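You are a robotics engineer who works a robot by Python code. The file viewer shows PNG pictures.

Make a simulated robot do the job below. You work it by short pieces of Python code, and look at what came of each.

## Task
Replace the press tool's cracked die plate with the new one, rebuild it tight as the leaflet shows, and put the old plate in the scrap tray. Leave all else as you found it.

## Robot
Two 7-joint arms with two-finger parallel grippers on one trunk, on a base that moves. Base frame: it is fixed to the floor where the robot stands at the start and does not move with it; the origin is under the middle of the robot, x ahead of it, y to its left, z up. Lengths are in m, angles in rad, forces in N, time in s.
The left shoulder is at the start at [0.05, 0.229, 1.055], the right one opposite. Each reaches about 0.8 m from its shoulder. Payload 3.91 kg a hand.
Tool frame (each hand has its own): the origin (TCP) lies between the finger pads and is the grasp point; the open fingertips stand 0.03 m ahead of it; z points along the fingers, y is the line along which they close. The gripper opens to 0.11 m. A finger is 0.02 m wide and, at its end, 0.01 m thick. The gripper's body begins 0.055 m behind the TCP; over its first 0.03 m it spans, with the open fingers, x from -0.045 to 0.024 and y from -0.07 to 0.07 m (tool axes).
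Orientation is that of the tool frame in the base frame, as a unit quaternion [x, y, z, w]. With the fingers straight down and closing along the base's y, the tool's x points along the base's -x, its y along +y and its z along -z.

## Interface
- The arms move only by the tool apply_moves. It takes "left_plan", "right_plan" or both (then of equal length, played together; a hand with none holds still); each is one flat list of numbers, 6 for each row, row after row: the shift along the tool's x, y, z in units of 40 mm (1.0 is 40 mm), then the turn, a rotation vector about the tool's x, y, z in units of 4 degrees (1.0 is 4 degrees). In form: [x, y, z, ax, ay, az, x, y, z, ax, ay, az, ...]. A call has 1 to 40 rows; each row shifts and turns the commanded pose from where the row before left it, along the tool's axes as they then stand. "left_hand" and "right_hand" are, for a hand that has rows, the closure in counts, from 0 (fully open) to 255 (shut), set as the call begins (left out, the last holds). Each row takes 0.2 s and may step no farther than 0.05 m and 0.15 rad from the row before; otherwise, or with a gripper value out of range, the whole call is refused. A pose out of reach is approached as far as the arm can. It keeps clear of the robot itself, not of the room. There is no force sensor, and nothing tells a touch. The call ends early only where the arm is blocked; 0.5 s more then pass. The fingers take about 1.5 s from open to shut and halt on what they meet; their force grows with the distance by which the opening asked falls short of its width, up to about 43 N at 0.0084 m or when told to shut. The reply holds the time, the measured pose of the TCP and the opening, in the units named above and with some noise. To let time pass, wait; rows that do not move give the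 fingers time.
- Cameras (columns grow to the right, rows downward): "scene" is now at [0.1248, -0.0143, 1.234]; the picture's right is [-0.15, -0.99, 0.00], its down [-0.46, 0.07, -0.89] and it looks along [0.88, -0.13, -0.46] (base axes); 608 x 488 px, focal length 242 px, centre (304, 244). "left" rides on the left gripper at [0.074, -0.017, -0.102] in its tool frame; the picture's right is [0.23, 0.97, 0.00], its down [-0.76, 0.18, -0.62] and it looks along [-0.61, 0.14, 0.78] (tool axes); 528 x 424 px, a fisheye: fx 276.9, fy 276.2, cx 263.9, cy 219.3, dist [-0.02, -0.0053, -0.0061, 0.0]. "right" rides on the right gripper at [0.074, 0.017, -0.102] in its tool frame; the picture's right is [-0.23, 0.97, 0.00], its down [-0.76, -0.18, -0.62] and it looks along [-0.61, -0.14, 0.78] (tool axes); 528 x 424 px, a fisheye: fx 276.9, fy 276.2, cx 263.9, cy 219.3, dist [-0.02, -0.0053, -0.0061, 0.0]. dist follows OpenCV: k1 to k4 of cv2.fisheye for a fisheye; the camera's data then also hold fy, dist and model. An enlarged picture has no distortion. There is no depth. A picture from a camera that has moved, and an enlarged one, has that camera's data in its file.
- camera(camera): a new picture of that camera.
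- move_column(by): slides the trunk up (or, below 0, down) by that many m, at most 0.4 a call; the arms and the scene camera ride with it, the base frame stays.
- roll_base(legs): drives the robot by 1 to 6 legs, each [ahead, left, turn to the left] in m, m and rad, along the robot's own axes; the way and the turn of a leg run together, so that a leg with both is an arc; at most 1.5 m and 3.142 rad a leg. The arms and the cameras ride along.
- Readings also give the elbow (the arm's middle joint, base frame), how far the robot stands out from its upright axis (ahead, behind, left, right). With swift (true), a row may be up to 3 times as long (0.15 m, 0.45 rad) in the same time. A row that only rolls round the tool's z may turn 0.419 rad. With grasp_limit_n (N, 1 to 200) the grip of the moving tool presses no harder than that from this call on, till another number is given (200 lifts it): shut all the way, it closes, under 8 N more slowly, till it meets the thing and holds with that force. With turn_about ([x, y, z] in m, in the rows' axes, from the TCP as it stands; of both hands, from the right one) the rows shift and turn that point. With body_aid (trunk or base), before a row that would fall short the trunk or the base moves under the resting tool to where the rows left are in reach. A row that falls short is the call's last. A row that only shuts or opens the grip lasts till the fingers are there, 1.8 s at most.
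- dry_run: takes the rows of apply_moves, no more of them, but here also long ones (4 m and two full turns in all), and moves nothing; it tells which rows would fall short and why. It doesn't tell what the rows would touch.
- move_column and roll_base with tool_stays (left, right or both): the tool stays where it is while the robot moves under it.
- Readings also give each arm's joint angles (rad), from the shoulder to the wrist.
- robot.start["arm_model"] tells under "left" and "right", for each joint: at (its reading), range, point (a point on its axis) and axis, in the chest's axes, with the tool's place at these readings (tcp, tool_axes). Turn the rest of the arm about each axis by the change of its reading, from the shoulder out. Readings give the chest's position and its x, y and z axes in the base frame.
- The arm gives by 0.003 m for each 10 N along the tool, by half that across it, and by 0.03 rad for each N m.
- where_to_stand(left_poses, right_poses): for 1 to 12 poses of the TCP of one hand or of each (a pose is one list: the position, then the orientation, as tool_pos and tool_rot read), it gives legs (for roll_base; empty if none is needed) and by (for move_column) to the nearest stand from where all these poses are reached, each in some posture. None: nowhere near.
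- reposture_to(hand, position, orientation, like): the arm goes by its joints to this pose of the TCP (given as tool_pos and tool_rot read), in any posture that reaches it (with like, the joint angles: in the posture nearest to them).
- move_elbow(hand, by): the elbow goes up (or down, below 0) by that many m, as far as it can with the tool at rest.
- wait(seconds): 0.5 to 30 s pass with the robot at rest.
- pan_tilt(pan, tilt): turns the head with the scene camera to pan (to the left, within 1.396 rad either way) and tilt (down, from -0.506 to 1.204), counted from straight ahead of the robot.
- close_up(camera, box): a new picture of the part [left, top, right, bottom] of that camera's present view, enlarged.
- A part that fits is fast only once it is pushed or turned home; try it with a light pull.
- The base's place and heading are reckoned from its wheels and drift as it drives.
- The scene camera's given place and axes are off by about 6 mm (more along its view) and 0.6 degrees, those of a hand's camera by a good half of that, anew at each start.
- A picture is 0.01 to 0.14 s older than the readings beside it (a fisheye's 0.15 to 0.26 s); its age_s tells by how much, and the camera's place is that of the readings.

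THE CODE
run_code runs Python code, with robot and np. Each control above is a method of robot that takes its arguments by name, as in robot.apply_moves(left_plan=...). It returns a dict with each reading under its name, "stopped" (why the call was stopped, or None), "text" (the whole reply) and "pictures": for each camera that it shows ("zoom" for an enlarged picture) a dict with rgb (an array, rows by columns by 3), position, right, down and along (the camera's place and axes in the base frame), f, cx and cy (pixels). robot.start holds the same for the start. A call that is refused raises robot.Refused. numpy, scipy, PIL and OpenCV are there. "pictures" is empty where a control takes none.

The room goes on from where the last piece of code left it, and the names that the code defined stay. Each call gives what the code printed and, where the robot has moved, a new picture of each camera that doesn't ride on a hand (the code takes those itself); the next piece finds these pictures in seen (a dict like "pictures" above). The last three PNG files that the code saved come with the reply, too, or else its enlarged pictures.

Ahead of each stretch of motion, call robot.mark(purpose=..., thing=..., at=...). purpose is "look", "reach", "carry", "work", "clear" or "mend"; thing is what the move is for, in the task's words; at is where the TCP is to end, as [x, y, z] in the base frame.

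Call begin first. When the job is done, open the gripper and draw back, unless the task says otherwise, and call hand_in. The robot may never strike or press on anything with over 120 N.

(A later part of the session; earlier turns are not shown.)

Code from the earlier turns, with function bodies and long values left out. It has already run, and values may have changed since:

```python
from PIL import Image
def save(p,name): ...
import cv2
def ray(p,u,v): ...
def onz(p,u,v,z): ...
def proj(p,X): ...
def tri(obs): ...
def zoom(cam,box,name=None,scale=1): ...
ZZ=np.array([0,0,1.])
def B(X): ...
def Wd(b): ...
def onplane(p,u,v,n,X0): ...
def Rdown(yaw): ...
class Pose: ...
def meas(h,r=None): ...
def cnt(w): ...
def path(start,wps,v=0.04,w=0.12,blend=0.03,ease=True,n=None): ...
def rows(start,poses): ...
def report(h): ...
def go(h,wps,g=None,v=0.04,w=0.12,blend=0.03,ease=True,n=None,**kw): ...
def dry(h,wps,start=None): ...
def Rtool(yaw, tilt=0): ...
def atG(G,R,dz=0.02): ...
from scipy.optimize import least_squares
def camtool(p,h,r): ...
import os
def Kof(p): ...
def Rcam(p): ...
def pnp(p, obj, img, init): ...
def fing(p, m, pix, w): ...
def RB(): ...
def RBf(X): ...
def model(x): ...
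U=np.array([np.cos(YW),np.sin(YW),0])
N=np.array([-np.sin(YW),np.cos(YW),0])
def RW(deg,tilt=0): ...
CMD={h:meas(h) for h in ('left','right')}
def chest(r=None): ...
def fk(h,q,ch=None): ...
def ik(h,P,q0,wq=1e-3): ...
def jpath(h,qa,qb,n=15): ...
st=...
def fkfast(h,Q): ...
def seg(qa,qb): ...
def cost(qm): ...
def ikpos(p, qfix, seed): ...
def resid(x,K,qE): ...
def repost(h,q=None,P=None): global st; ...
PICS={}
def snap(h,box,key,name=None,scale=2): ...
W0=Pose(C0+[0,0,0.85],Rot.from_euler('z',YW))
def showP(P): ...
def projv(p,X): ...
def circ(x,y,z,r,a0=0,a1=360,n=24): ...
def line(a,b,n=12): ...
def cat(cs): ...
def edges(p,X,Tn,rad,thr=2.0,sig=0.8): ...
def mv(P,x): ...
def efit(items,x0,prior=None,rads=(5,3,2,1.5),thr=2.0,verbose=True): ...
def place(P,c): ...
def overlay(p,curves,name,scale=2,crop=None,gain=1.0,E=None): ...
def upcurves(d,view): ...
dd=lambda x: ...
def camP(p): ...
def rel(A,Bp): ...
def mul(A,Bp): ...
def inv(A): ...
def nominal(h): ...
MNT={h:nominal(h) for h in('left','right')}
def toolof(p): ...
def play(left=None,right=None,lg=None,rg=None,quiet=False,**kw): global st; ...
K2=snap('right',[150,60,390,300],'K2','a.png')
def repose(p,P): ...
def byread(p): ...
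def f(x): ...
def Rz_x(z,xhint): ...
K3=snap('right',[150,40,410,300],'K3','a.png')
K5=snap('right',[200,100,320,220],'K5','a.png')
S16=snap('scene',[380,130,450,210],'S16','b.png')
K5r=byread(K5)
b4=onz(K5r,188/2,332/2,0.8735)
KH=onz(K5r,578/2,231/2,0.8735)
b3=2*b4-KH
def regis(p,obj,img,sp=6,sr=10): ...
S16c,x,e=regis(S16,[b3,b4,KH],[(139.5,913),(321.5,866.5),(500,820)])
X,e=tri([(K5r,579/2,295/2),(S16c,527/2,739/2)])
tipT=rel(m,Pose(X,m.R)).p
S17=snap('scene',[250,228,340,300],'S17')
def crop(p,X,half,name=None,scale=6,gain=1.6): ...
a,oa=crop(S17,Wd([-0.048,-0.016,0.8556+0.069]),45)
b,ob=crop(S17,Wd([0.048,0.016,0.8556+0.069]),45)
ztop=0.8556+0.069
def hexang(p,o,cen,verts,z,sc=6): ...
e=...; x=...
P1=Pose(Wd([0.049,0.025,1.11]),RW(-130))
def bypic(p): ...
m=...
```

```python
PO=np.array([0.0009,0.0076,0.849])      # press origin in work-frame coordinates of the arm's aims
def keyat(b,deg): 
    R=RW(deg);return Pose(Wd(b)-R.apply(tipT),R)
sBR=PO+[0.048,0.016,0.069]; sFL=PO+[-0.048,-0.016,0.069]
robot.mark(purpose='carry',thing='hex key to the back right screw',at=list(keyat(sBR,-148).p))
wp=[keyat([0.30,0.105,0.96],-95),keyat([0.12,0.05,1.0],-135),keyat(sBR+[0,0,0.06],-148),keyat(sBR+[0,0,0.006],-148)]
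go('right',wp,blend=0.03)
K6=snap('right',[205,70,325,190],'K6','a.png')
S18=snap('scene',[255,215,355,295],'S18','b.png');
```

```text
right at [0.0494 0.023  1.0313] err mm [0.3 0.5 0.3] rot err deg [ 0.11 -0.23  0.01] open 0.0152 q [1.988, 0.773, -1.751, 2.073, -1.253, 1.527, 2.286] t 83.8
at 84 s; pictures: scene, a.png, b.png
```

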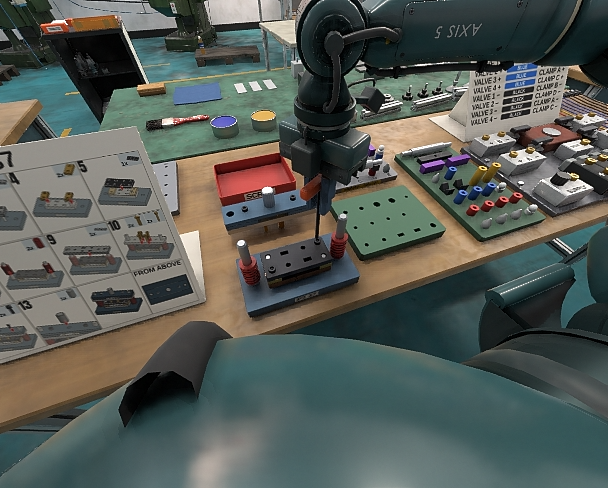

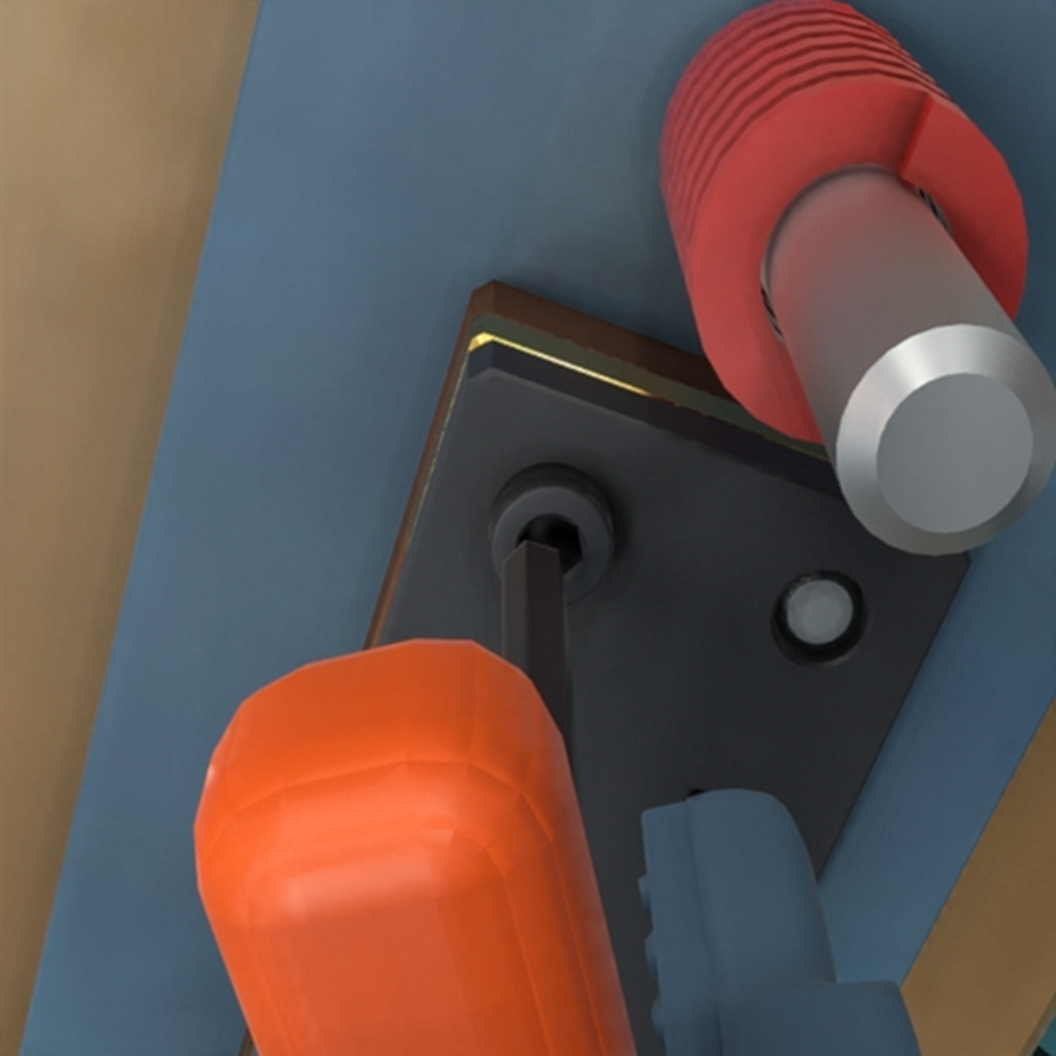

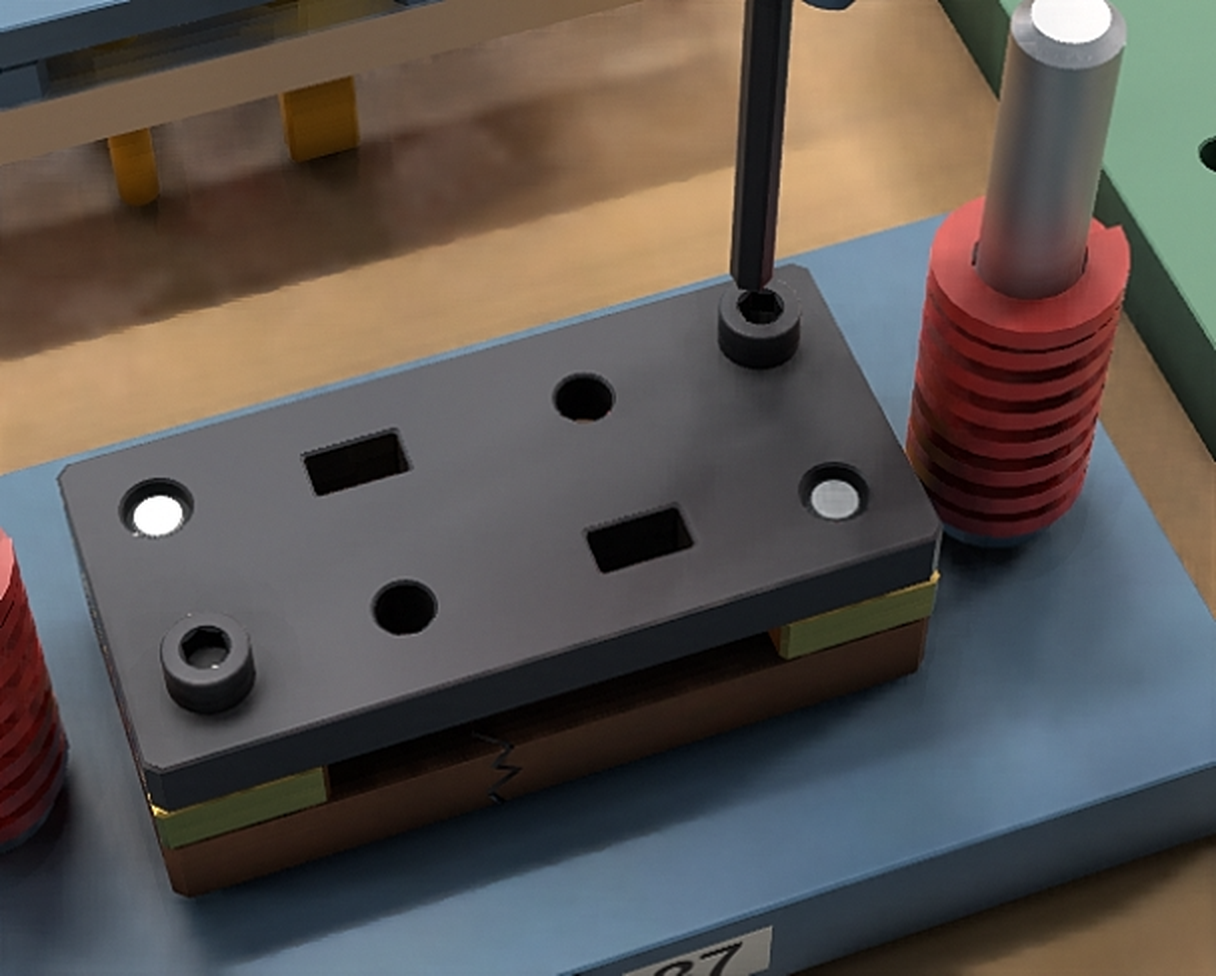

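```python
def reloff(obs,X0,sc=2):
    """obs: (picture, pixel of moving point, pixel of goal); gives goal - moving in work axes, mm"""
    A=[];b=[]
    for p,a,g in obs:
        J=np.array([(proj(p,X0+e*1e-3)-proj(p,X0-e*1e-3))/2 for e in (U,N,ZZ)]).T*sc
        A.append(J);b.append(np.array(g,float)-np.array(a,float))
    A=np.vstack(A);b=np.concatenate(b);d=np.linalg.lstsq(A,b,rcond=None)[0]
    return d,A@d-b
print(reloff([(K6,(534,572),(552,545)),(S18,(751.5,277),(759.5,307))],Wd(sBR+[0,0,0.003])))
a,oa=crop(K6,Wd(sBR+[0,0,0.002]),50,scale=6,gain=2);b,ob=crop(S18,Wd([0.048,0.016,0.8556+0.071]),50,scale=6,gain=2);print(oa,ob)
Image.fromarray(np.hstack([a,b])).save('a.png')
```

```text
(array([ 1.1276, -1.5335, -6.1576]), array([-0.3765,  0.2493,  0.6538,  0.2528]))
(206, 225) (329, 97)
at 84 s; pictures: a.png
```

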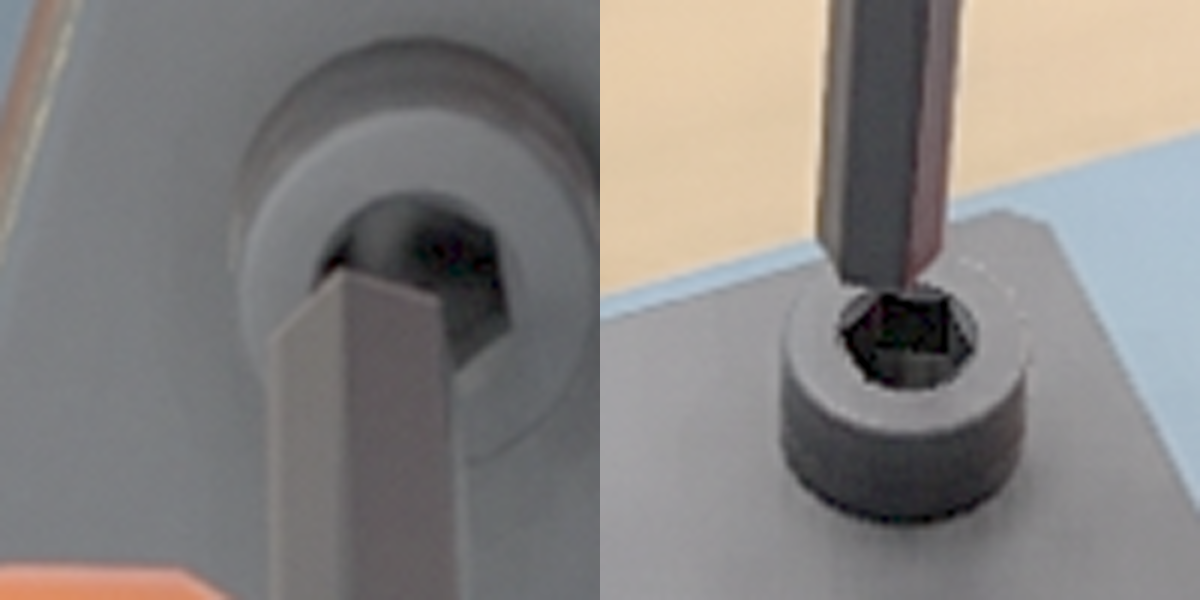

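```python
sBR=sBR+[0.0011,-0.0015,-0.0002]
robot.mark(purpose='work',thing='back right screw, with the hex key',at=list(keyat(sBR-[0,0,0.005],-148).p))
play(right=[keyat(sBR+[0,0,z],-148) for z in (0.003,0.001,-0.001,-0.003,-0.005)])
K7=snap('right',[205,70,325,190],'K7')
S19=snap('scene',[255,215,355,295],'S19')
def both(ph,ps,b,name='a.png',half=50,scale=6):
    a,oa=crop(ph,Wd(b),half,scale=scale,gain=2);c,ob=crop(ps,Wd(np.array(b)-PO+[0,0,0.8556]),half,scale=scale,gain=2)
    h=min(len(a),len(c));Image.fromarray(np.hstack([a[:h],c[:h]])).save(name);return oa,ob
print(both(K7,S19,sBR))
```

```text
right at [0.0486 0.0207 1.0212] err mm [-1.6 -0.3  1.4] rot err deg [ 0.33 -0.24  0.01] open 0.0152 q [1.972, 0.785, -1.759, 2.096, -1.278, 1.51, 2.295] t 85.2
((201, 236), (334, 104))
at 85 s; pictures: scene, a.png
```

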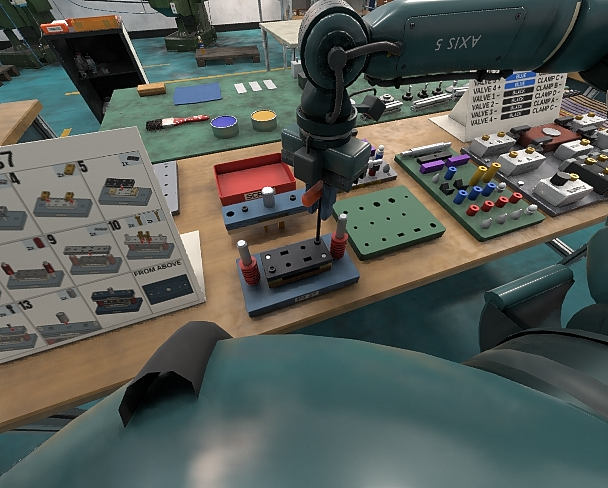

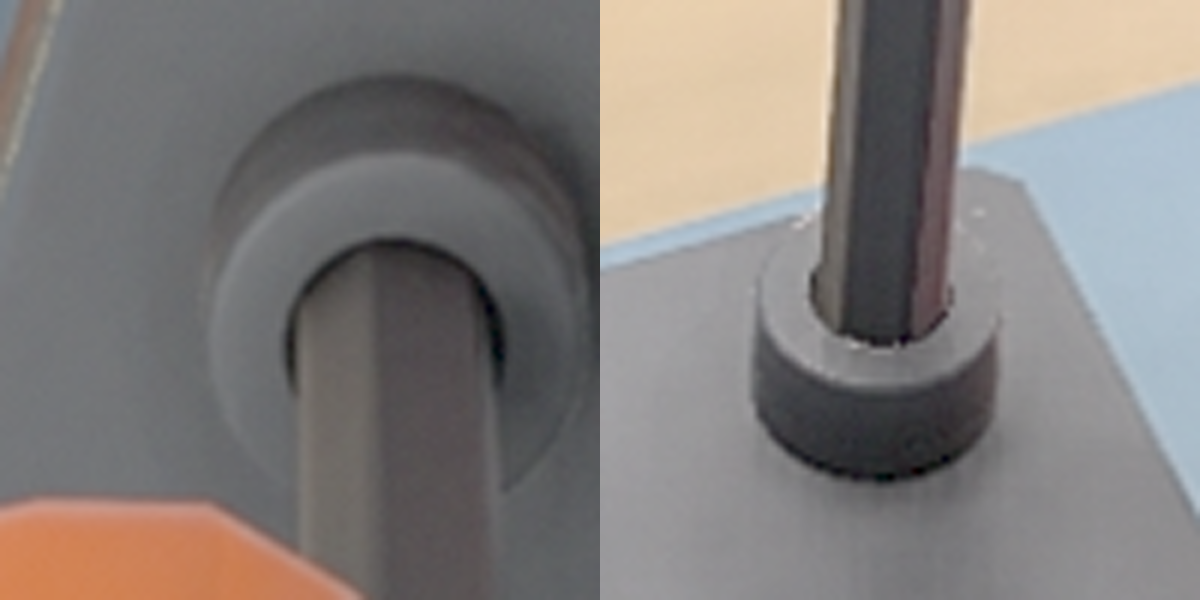

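```python
def turn(b0,d0,d1,dz=0.0,step=12,ease=True):
    n=int(np.ceil(abs(d1-d0)/step))+(1 if ease else 0)
    w=np.ones(n)
    if ease and n>2: w[0]=0.5;w[-1]=0.5
    t=np.cumsum(w)/w.sum()
    return [keyat(np.array(b0)+[0,0,dz*s],d0+(d1-d0)*s) for s in t]
play(right=turn(sBR-[0,0,0.0055],-148,-88,step=8))
K8=snap('right',[205,70,325,190],'K8','a.png',1.5)
S20=snap('scene',[255,215,355,295],'S20','b.png');
```

```text
right at [0.0519 0.0212 1.0215] err mm [ 0.9 -0.5  2.2] rot err deg [ 0.21 -0.15  0.21] open 0.0152 q [1.923, 0.794, -1.698, 2.091, -1.29, 1.553, 1.255] t 87.4
at 87 s; pictures: scene, a.png, b.png
```

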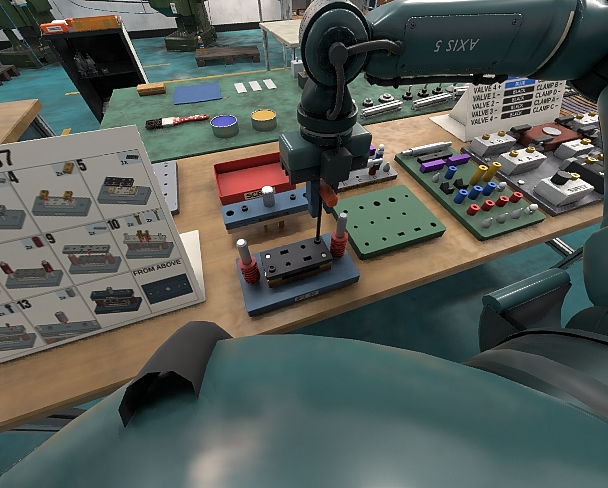

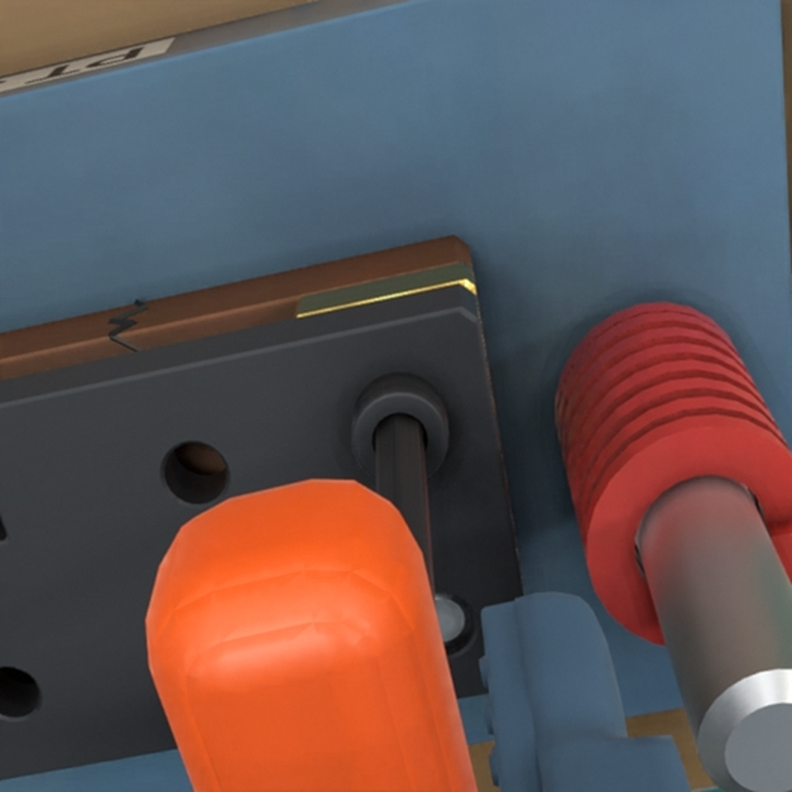

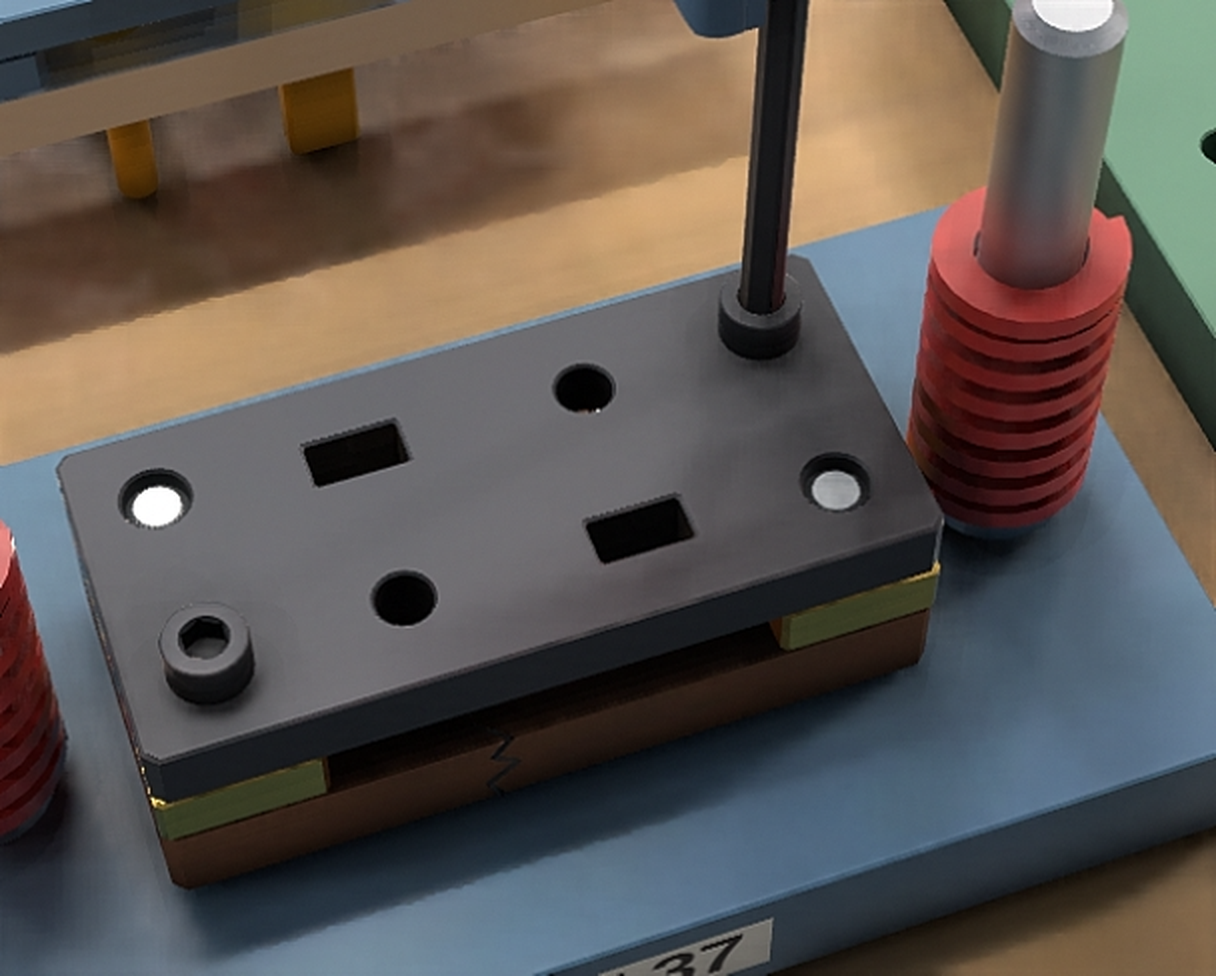

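```python
try:
    play(right=turn(sBR-[0,0,0.005],-88,152,dz=0.0008,step=20))
except robot.Refused as e:
    print('refused',e)
S21=snap('scene',[255,215,355,295],'S21','b.png');
K9=snap('right',[205,70,325,190],'K9','a.png',1.5)
```

```text
right at [0.0484 0.0211 1.0232] err mm [-0.7 -0.4  2.6] rot err deg [ 0.01 -0.41 -0.18] open 0.0152 q [1.703, 0.785, -1.435, 2.089, -1.377, 1.714, -2.894] t 90.5
at 90 s; pictures: scene, b.png, a.png
```

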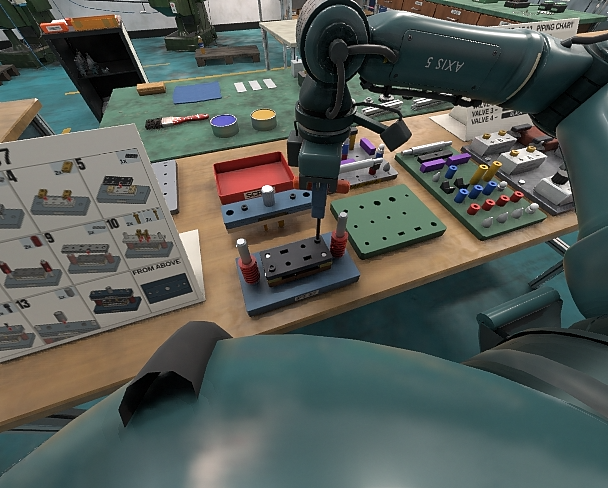

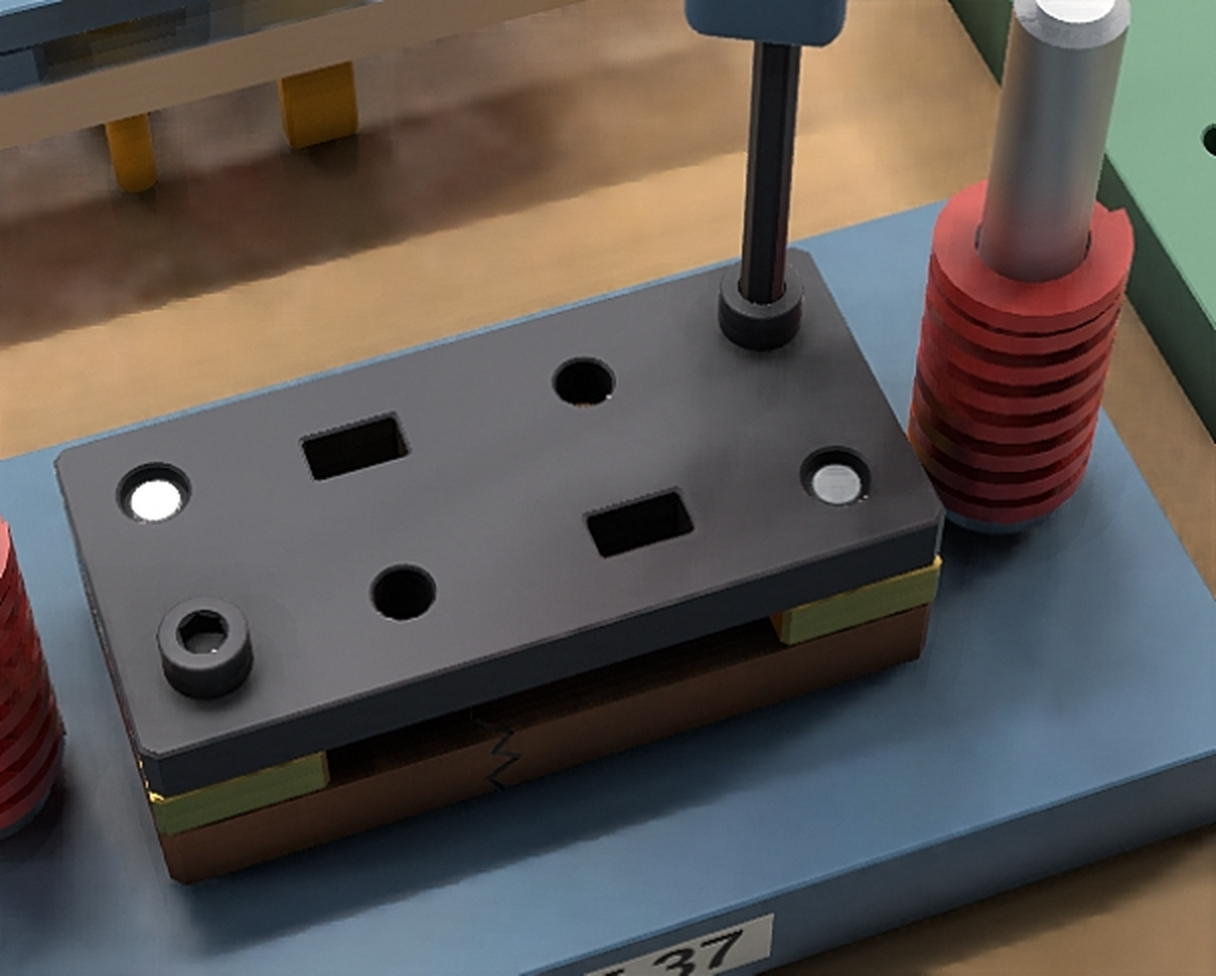

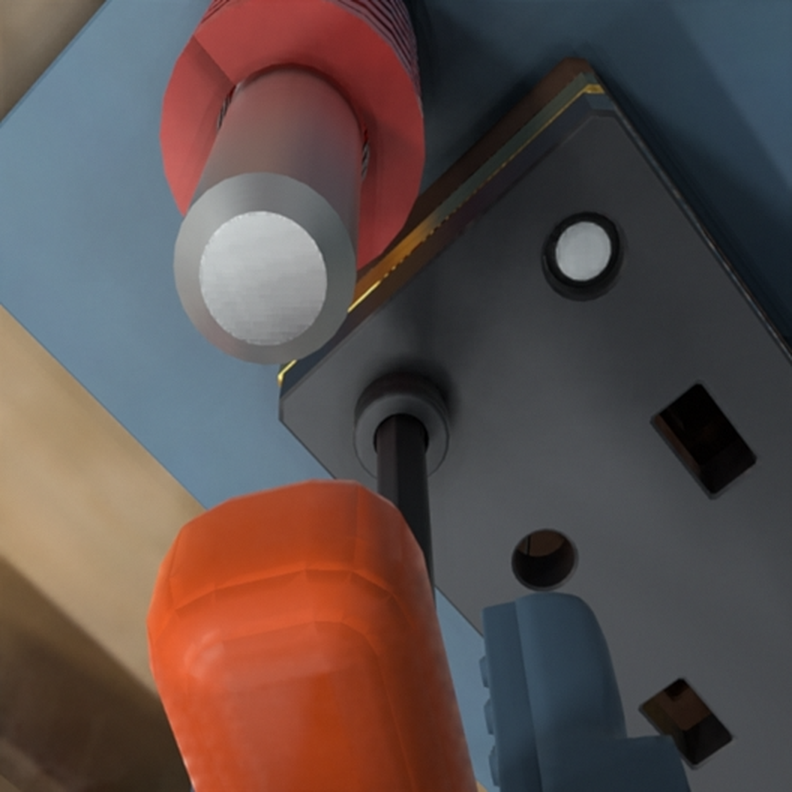

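```python
def zpic(p): return mul(camP(p),inv(nominal(p['cam']))).p[2]
def reenter(b,dfrom,dto,press=0.0052,b_from=None):
    b=np.array(b)
    ps=[keyat(b+[0,0,-0.001],dfrom),keyat(b+[0,0,0.004],dfrom)]
    ps+=turn(b+[0,0,0.004],dfrom,dto,step=23)
    ps+=[keyat(b+[0,0,z],dto) for z in (0.002,-0.0005,-0.003,-press)]
    play(right=ps,quiet=True)
    p=snap('right',[205,70,325,190],'Kin')
    zc=CMD['right'].p[2];e1=meas('right').p[2]-zc;e2=zpic(p)-zc
    print('z lag read/pic',round(e1*1000,1),round(e2*1000,1),'t',st['time'])
    return (e1+e2)/2,p
zBR=0.001
e,p=reenter(sBR+[0,0,zBR],152,-156)
S22=snap('scene',[255,215,355,295],'S22');both(p,S22,sBR)
print([round((zpic(PICS[k])-PICS[k]['cmd']['right'].p[2])*1000,1) for k in ('K6','K7','K8','K9')])
```

```text
z lag read/pic 7.2 7.2 t 94.8
[np.float64(1.0), np.float64(3.1), np.float64(4.0), np.float64(4.5)]
at 95 s; pictures: scene, a.png
```

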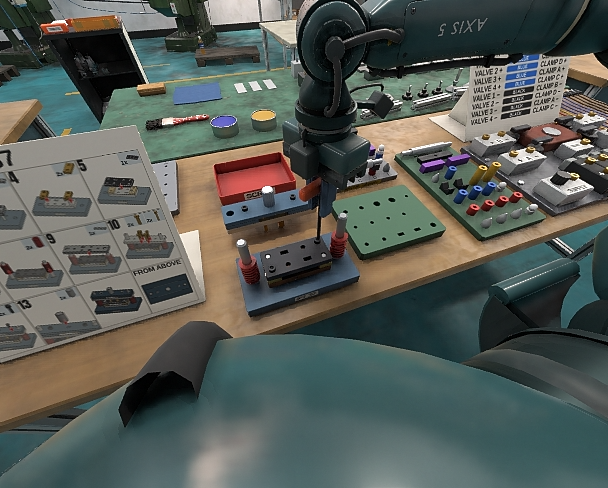

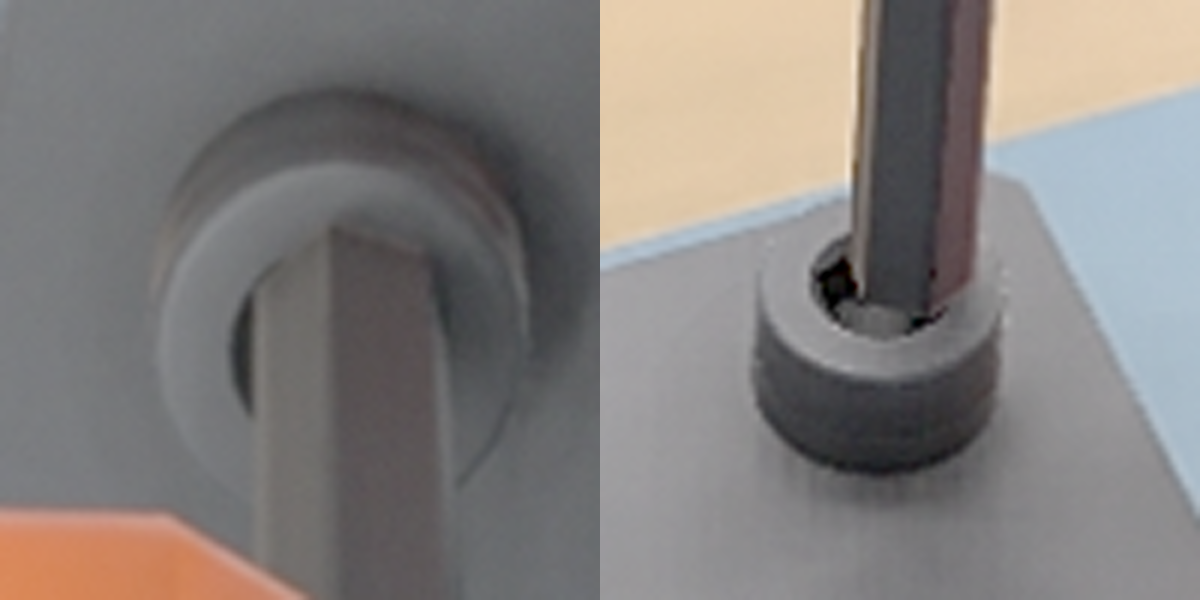

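```python
oa,ob=both(p,S22,sBR);print(oa,ob)
P6=lambda o,u,v:(o[0]+(u+.5)/6,o[1]+(v+.5)/6)
print('tip px now',P6(oa,349,319),'before',P6((206,225),369,364))
d,e=reloff([(p,P6(oa,349,319),P6(oa,343,347)),(S22,P6(ob,312,268),P6(ob,279,290))],Wd(sBR),sc=1);print(d,e)
report('right')
t=mul(camP(p),inv(nominal('right')));print((B(t.p)-B(CMD['right'].p))*1000,np.degrees((CMD['right'].R.inv()*t.R).as_rotvec()))
for k in ('K5','K6','K7','K8','K9','Kin'):
    q=PICS[k];print(k,q['f'],q['cx'],q['cy'])
```

```text
(209, 234) (333, 100)
tip px now (267.25, 287.25) before (267.5833333333333, 285.75)
[-1.5427  0.0078 -1.3658] [-0.4123  0.3347  0.7594  0.3358]
right at [0.0502 0.0202 1.0278] err mm [ 0.2 -0.8  7.2] rot err deg [0.16 0.44 0.05] open 0.0152 q [2.051, 0.766, -1.826, 2.089, -1.237, 1.484, 2.424] t 94.8
[-0.6235  0.2881  7.2177] [ 0.2229  0.5377 -0.0823]
K5 1110.9 281.5 525.1
K6 1032.3 259.0 637.5
K7 1032.3 259.0 637.5
K8 1032.3 259.0 637.5
K9 1032.3 259.0 637.5
Kin 1032.3 259.0 637.5
at 95 s; pictures: a.png
```

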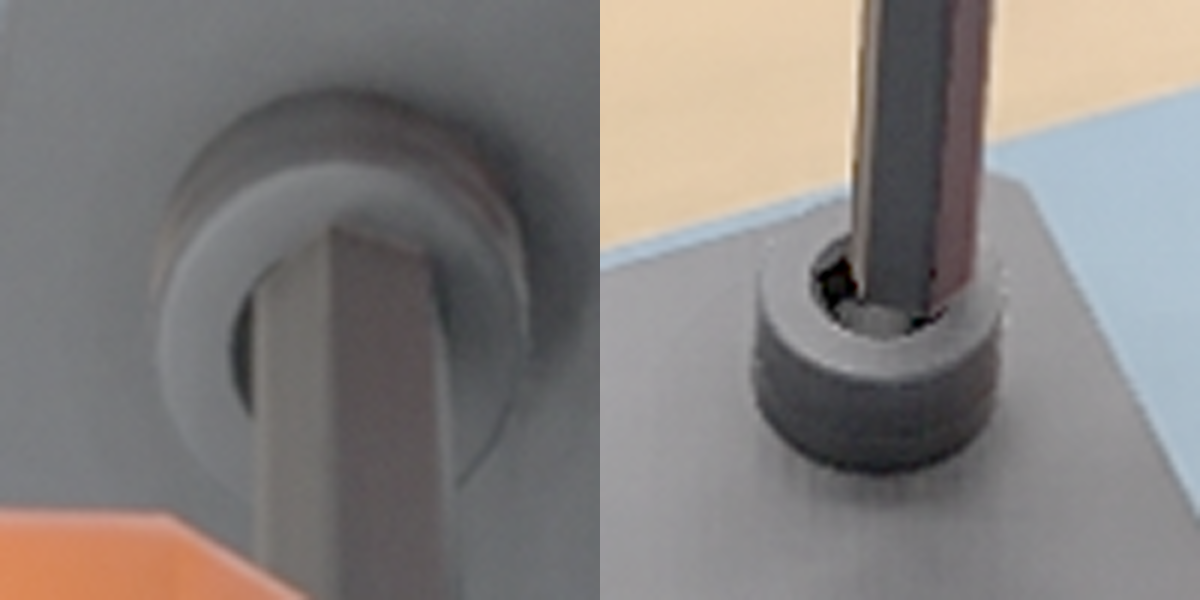

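```python
def intool(p): return repose(p,MNT[p['cam']])     # the picture posed in its own tool frame
def findhead(p,ztop,x0=None,show=None,rads=(7,4,2,1.5)):
    q=intool(p);x0=tipT[:2]*1000 if x0 is None else x0
    def cv(x):
        return cat([circ(x[0],x[1],ztop,x[2],-115,125,40),circ(x[0],x[1],ztop,x[3],-80,100,24),circ(x[0],x[1],ztop+x[4],x[2],-45,65,16)])
    best=None
    for dx in (-1.2,0,1.2):
        for dy in (-1.2,0,1.2):
            x=efit([(q,cv)],[x0[0]+dx,x0[1]+dy,6.5,3.75,8],prior=lambda x:(x[2:]-[6.5,3.75,8])/[0.03,0.03,0.15],rads=(4,2.5,1.5),thr=0.8,verbose=False)
            n=sum(e[2].sum() for e in efit.E);sc=(np.abs(efit.s.fun[:n])<1.5).sum()
            if best is None or sc>best[0]: best=(sc,x)
    sc,x=best
    if show:
        u,v=proj(q,[x[0]/1000,x[1]/1000,ztop/1000]);overlay(q,[cv(x)],'_t.png',scale=5,crop=[int(5*u-250),int(5*v-270),int(5*u+250),int(5*v+230)],gain=2)
    return x,sc
ims=[]
for k,z in (('K6',112.2),('K7',102.5),('K8',102.3),('K9',102.3),('Kin',107.3)):
    x,sc=findhead(PICS[k],z,show=True);print(k,np.round(x,2),sc);ims.append(np.array(Image.open('_t.png')))
Image.fromarray(np.hstack([ims[0],ims[1],ims[4]])).save('a.png');os.remove('_t.png')
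q=intool(K6);print(onz(q,267.5,286,0.106)*1000)
```

```text
K6 [0.88 0.89 6.14 3.42 8.08] 65
K7 [ 0.73 -0.94  6.28  3.68  8.17] 68
K8 [ 0.72 -0.99  6.47  3.75  7.98] 78
K9 [ 0.54 -0.95  6.39  3.78  8.74] 60
Kin [-0.82 -1.29  6.46  4.01  7.99] 60
[  0.9394  -0.7473 106.    ]
at 95 s; pictures: a.png
```

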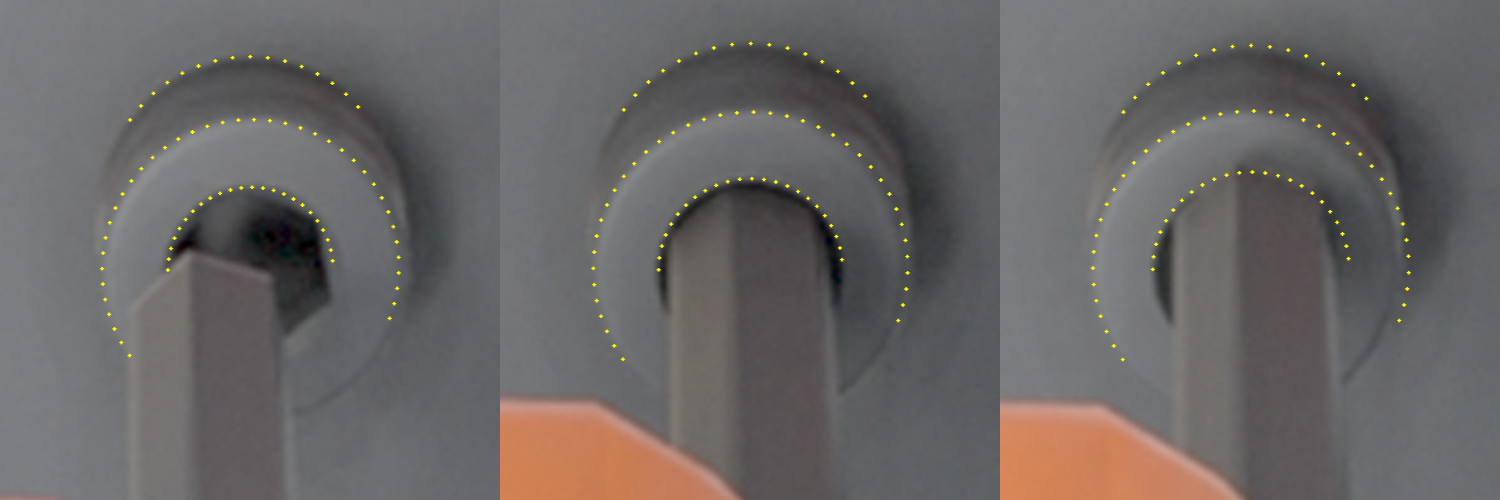

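```python
AX=np.array([0.7,-0.97]);tipT=np.array([0.0007,-0.00097,0.107])
def findhead(p,ztop,show=None,span=1.5):
    q=intool(p)
    def cv(x): return cat([circ(x[0],x[1],ztop,6.4,-115,125,40),circ(x[0],x[1],ztop,3.7,-80,100,20)])
    best=None
    for dx in (-span,0,span):
        for dy in (-span,0,span):
            x=efit([(q,cv)],[AX[0]+dx,AX[1]+dy],rads=(4,2.5,1.5),thr=0.8,verbose=False)
            n=sum(e[2].sum() for e in efit.E);sc=(np.abs(efit.s.fun[:n])<2).sum()
            if best is None or sc>best[0]: best=(sc,x)
    sc,x=best
    u,v=proj(q,[x[0]/1000,x[1]/1000,ztop/1000]);overlay(q,[cv(x)],'/tmp/_t.png',scale=4,crop=[int(4*u-170),int(4*v-190),int(4*u+170),int(4*v+150)],gain=2)
    STRIP.append(np.array(Image.open('/tmp/_t.png')))
    return x,sc
STRIP=[]
def strip(name='a.png'):
    global STRIP
    if STRIP:
        ims=STRIP+[np.zeros_like(STRIP[0])]*((-len(STRIP))%4 if len(STRIP)>4 else 0)
        Image.fromarray(np.vstack([np.hstack(ims[i:i+4]) for i in range(0,len(ims),4)])).save(name)
    STRIP=[]
KB=[205,70,325,190]
def lag(p): 
    zc=CMD['right'].p[2];return ((meas('right').p[2]-zc)+(zpic(p)-zc))/2*1000
def enter(b,deg,hover=0.0025,press=0.0058):
    """the tip hovers over b (head's top): centre by sight, go in; gives the corrected b and whether it is seated"""
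    p=snap('right',KB,'Kh');x,sc=findhead(p,107+hover*1000)
    d=RW(deg).apply(np.r_[x-AX,0]/1000);d=np.array([d@U,d@N,0])
    print(' hover offset',np.round(d[:2]*1000,2),'score',sc,'lag',round(lag(p),1))
    if sc<35 or np.linalg.norm(d)>0.004: return b,False
    b2=np.array(b)+d
    play(right=[keyat(b2+[0,0,z],deg) for z in (hover-0.001,0.0003,-0.002,-0.004,-press)],quiet=True)
    p=snap('right',KB,'Kin');x,sc=findhead(p,102.4,span=0.7);L=lag(p)
    ok=(L<press*1000-1.6) and np.linalg.norm(x-AX)<0.6 and sc>35
    print(' in: offset',np.round(x-AX,2),'score',sc,'lag',round(L,1),'ok',ok,'t',st['time'])
    return b2,ok
hBR=sBR+[-0.0015,0,0.002]
robot.mark(purpose='mend',thing='hex key into the back right screw',at=list(keyat(hBR-[0,0,0.0058],-156).p))
play(right=[keyat(sBR+[0,0,0.001],-156),keyat(hBR+[0,0,0.0025],-156)],quiet=True)
b2,ok=enter(hBR,-156)
if ok:
    robot.mark(purpose='work',thing='back right screw, with the hex key',at=list(keyat(hBR-[0,0,0.005],152).p))
    play(right=turn((b2+hBR)/2-[0,0,0.0058],-156,152,dz=0.001,step=22))
    S23=snap('scene',[255,215,355,295],'S23','b.png');
strip()
```

```text
hover offset [-2.07 -0.28] score 47 lag 1.2
 in: offset [ 0.87 -0.18] score 32 lag 6.9 ok False t 96.7
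at 97 s; pictures: scene, _t.png, a.png
```

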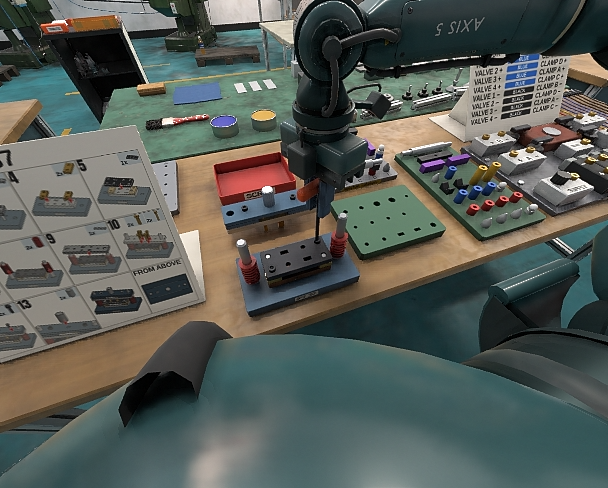

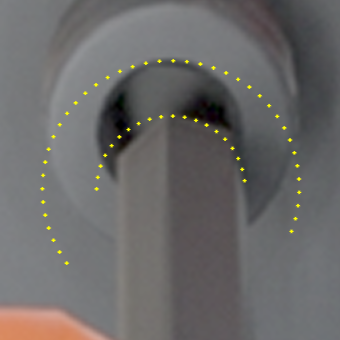

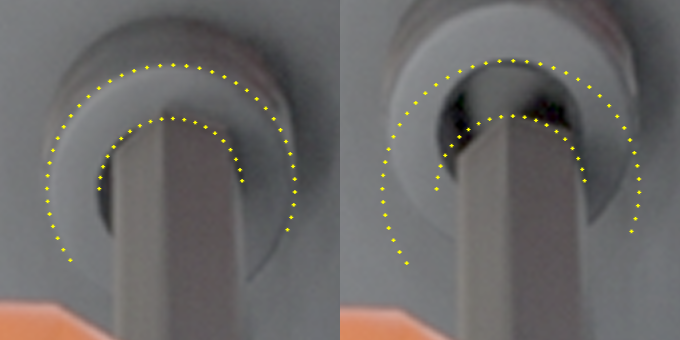

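```python
def enter(b,deg,hover=0.0025,press=0.0058):
    p=snap('right',KB,'Kh');x,sc=findhead(p,107+hover*1000)
    d=RW(deg).apply(np.r_[x-AX,0]/1000);d=np.array([d@U,d@N,0])
    print(' hover offset',np.round(d[:2]*1000,2),'score',sc,'lag',round(lag(p),1),'age',p['age_s'])
    if sc<40 or np.linalg.norm(d)>0.003: return b,False
    b2=np.array(b)+d
    play(right=[keyat(b2+[0,0,z],deg) for z in (hover-0.0007,0.0003,-0.0025,-press,-press)],quiet=True)
    p=snap('right',KB,'Kin');x,sc=findhead(p,102.4,span=0.7);L=lag(p)
    ok=(L<press*1000-1.6) and np.linalg.norm(x-AX)<0.6 and sc>40
    print(' in: offset',np.round(x-AX,2),'score',sc,'lag',round(L,1),'ok',ok,'t',st['time'])
    return b2,ok
robot.mark(purpose='mend',thing='hex key into the back right screw',at=list(keyat(hBR-[0,0,0.0058],-156).p))
play(right=[keyat(b2+[0,0,0.001],-156)]+[keyat(hBR+[0,0,0.0025],-156)]*3,quiet=True);print(st['time'])
b2,ok=enter(hBR,-156)
if ok:
    robot.mark(purpose='work',thing='back right screw, with the hex key',at=list(keyat(hBR-[0,0,0.005],152).p))
    play(right=turn(b2-[0,0,0.0058],-156,152,dz=0.001,step=22))
    S23=snap('scene',[255,215,355,295],'S23','b.png');
strip()
```

```text
97.6
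 hover offset [0.24 1.07] score 50 lag 3.4 age 0.165
 in: offset [0.2  0.33] score 46 lag 2.1 ok True t 98.7
right at [0.0471 0.0231 1.0243] err mm [-0.6  0.4  2.3] rot err deg [ 0.24  0.39 -0.18] open 0.0152 q [1.719, 0.773, -1.452, 2.08, -1.37, 1.716, -2.89] t 102.1
at 102 s; pictures: scene, _t.png, b.png, a.png
```

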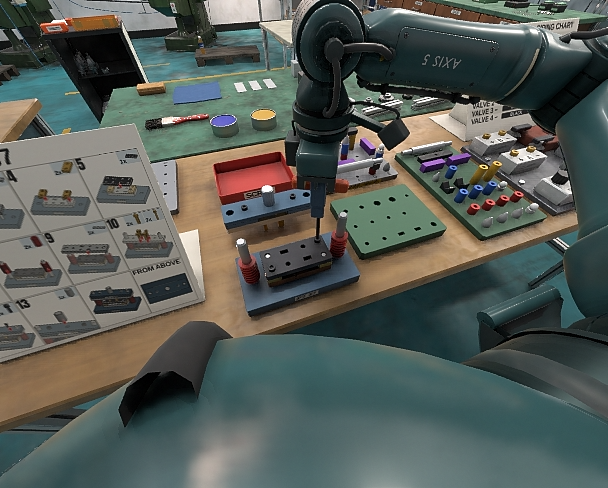

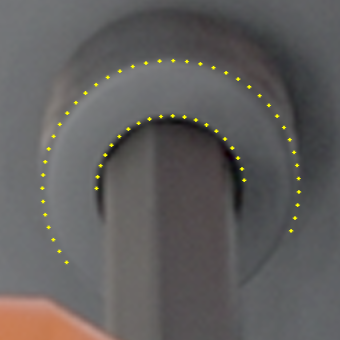

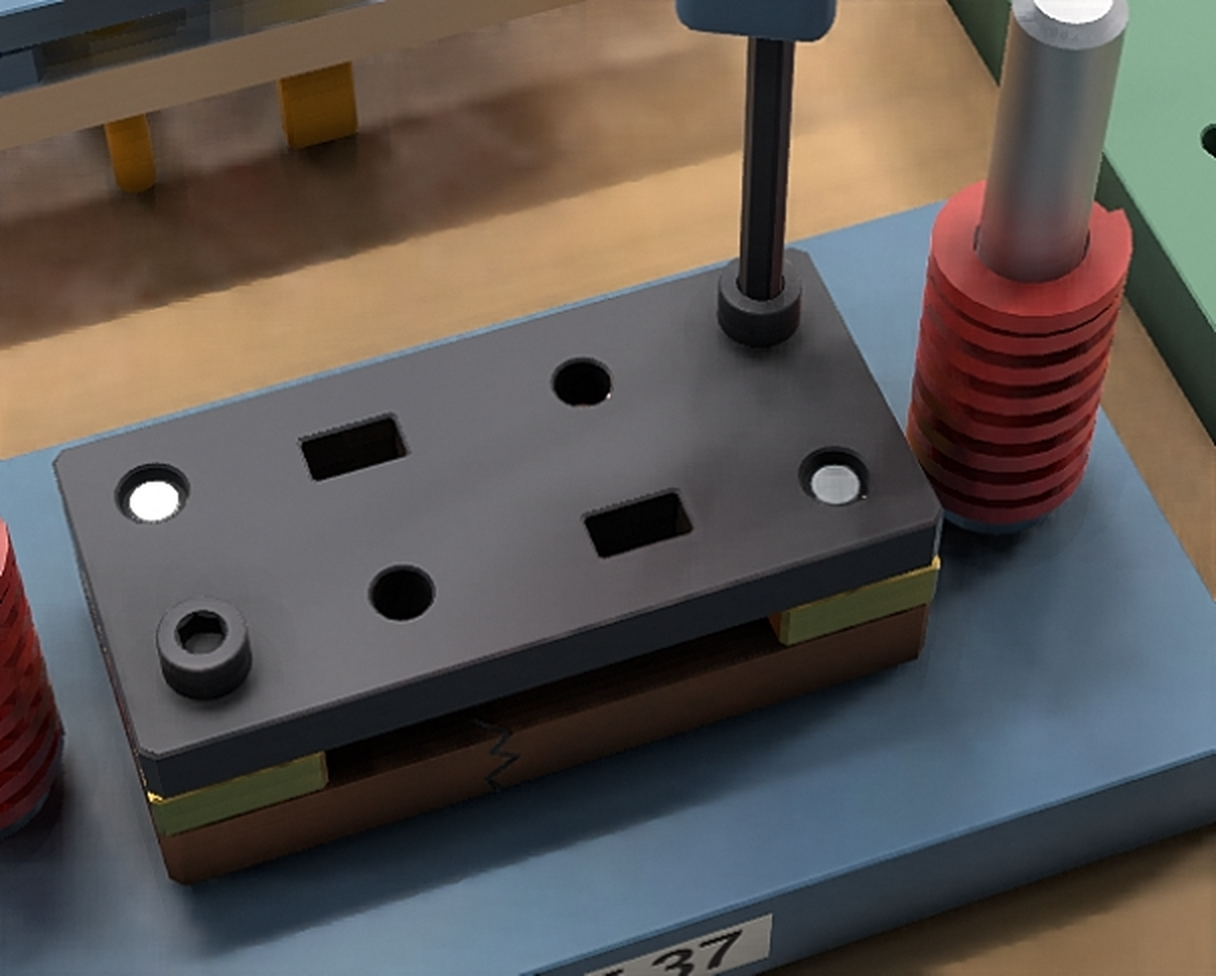

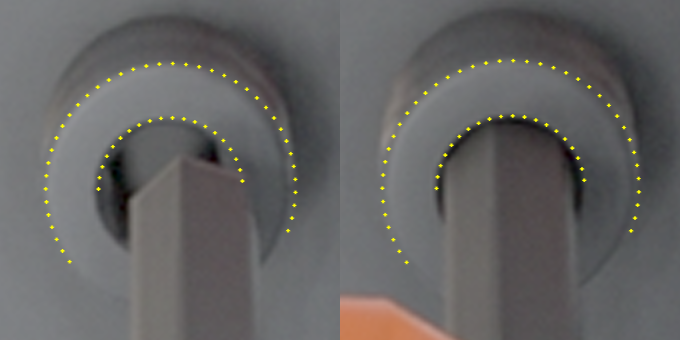

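```python
def rect(x,y,z,a,b,n=4,m=1.0):
    return cat([line((x-a+m,y+s*b,z),(x+a-m,y+s*b,z),n) for s in(-1,1)]+[line((x+s*a,y-b+m,z),(x+s*a,y+b-m,z),max(2,n//2)) for s in(-1,1)])
DS=dict(L=62,W=29,rd=5.3,rr=4.6,a=7.8,b=4.6,xr=18.7,yr=13.6,xq=17.7,yq=13.6)
def stripcurves(d,z=61,right=True,left=True):
    c=[line((-58,-d['W'],z),(58,-d['W'],z),24),line((-58,d['W'],z),(36,d['W'],z),20)]
    if left: c+=[circ(-48,16,z,d['rd'],n=16),circ(-d['xr'],-d['yr'],z,d['rr'],n=16),rect(-d['xq'],d['yq'],z,d['a'],d['b'])]
    if right: c+=[circ(48,-16,z,d['rd'],n=16),circ(d['xr'],d['yr'],z,d['rr'],n=16),rect(d['xq'],-d['yq'],z,d['a'],d['b']),line((d['L'],-25,z),(d['L'],25,z),10)]
    return cat(c)
kS=list(DS);s0=np.array([DS[k] for k in kS],float)
oS=dict(a=((-48,16),(156.5,508)),b=((48,-16),(834,490)),c=((18.7,13.6),(583.5,397.5)),d=((-18.7,-13.6),(405,607)))
P18,e=pnp(S18,[np.r_[o[0],61]/1000 for o in oS.values()],[np.array(o[1])/2 for o in oS.values()],W0.up(0.005))
Pi=W0.up(0.0056)
def initP(p,obj,img,P0):
    def f(x): 
        P=mv(P0,x);return np.concatenate([proj(p,P.p+P.R.apply(o))*2-np.array(i) for o,i in zip(obj,img)]+[x[3:5]/2,x[2:3]/2])
    return mv(P0,least_squares(f,np.zeros(6)).x)
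P18=initP(S18,[np.r_[o[0],61]/1000 for o in oS.values()],[o[1] for o in oS.values()],Pi)
x=efit([(S18,lambda x:place(mv(P18,x),stripcurves(dict(zip(kS,x[6:])))))],np.r_[np.zeros(6),s0],prior=lambda x:np.r_[(x[6:]-s0)/0.7,x[3:5]/3],rads=(3,2,1.5))
P18=mv(P18,x);DS=dict(zip(kS,x[6:]));print(showP(P18),{k:round(v,2) for k,v in DS.items()})
def fitstrip(p,P0=None,rads=(8,4,2,1.5),**kw):
    P0=P0 or P18
    x=efit([(p,lambda x:place(mv(P0,x),stripcurves(DS,**kw)))],np.zeros(6),prior=lambda x:np.r_[x[3:5]/2,x[2]/2],rads=rads,verbose=False)
    return mv(P0,x)
def headz(p,P,sx,z0=69):
    c=lambda x:place(P,cat([circ(sx*48+x[1],sx*16,x[0],6.4,175,310,20),circ(sx*48+x[1],sx*16,x[0]-8,6.4,185,300,20)]))
    best=None
    for z in (z0-1,z0,z0+1):
        x=efit([(p,c)],[z,0],rads=(2.5,1.5),thr=0.8,verbose=False);n=sum(e[2].sum() for e in efit.E);sc=(np.abs(efit.s.fun[:n])<1.5).sum()
        if best is None or sc>best[0]: best=(sc,x)
    return np.round(best[1],2),best[0]
for k,p,z in (('18',S18,69),('19',S19,69),('20',S20,69),('21',S21,70),('22',S22,70),('23',S23,71)):
    P=fitstrip(p);print(k,showP(P),'BR',headz(p,P,1,z),'FL',headz(p,P,-1))
overlay(S23,[place(P,stripcurves(DS))],'a.png',gain=1.5)
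```

```text
edges 134 of 142 median px 0.37
[ -0.73  -1.79 857.92] zyx [ 0.32 -0.04 -0.04] {'L': np.float64(60.97), 'W': np.float64(29.07), 'rd': np.float64(5.23), 'rr': np.float64(4.6), 'a': np.float64(7.39), 'b': np.float64(4.41), 'xr': np.float64(18.67), 'yr': np.float64(13.72), 'xq': np.float64(17.64), 'yq': np.float64(13.76)}
18 [ -0.73  -1.8  857.93] zyx [ 0.31 -0.05 -0.05] BR (array([67.86,  0.72]), np.int64(39)) FL (array([69.34, -0.25]), np.int64(33))
19 [ -0.72  -1.86 857.81] zyx [ 0.28 -0.06 -0.13] BR (array([67.91,  0.7 ]), np.int64(39)) FL (array([69.31, -0.23]), np.int64(36))
20 [ -0.77  -2.   857.79] zyx [ 0.24 -0.09 -0.24] BR (array([68.05,  0.68]), np.int64(38)) FL (array([69.18, -0.15]), np.int64(37))
21 [ -0.63  -1.98 857.25] zyx [ 0.15 -0.2  -0.42] BR (array([68.85,  0.66]), np.int64(39)) FL (array([69.07, -0.18]), np.int64(36))
22 [ -0.73  -2.11 857.88] zyx [ 0.27 -0.12 -0.28] BR (array([68.73,  0.72]), np.int64(39)) FL (array([69.22, -0.23]), np.int64(36))
23 [ -0.57  -1.95 857.57] zyx [ 0.14 -0.22 -0.44] BR (array([69.84,  0.7 ]), np.int64(38)) FL (array([69.05, -0.17]), np.int64(36))
at 102 s; pictures: a.png
```

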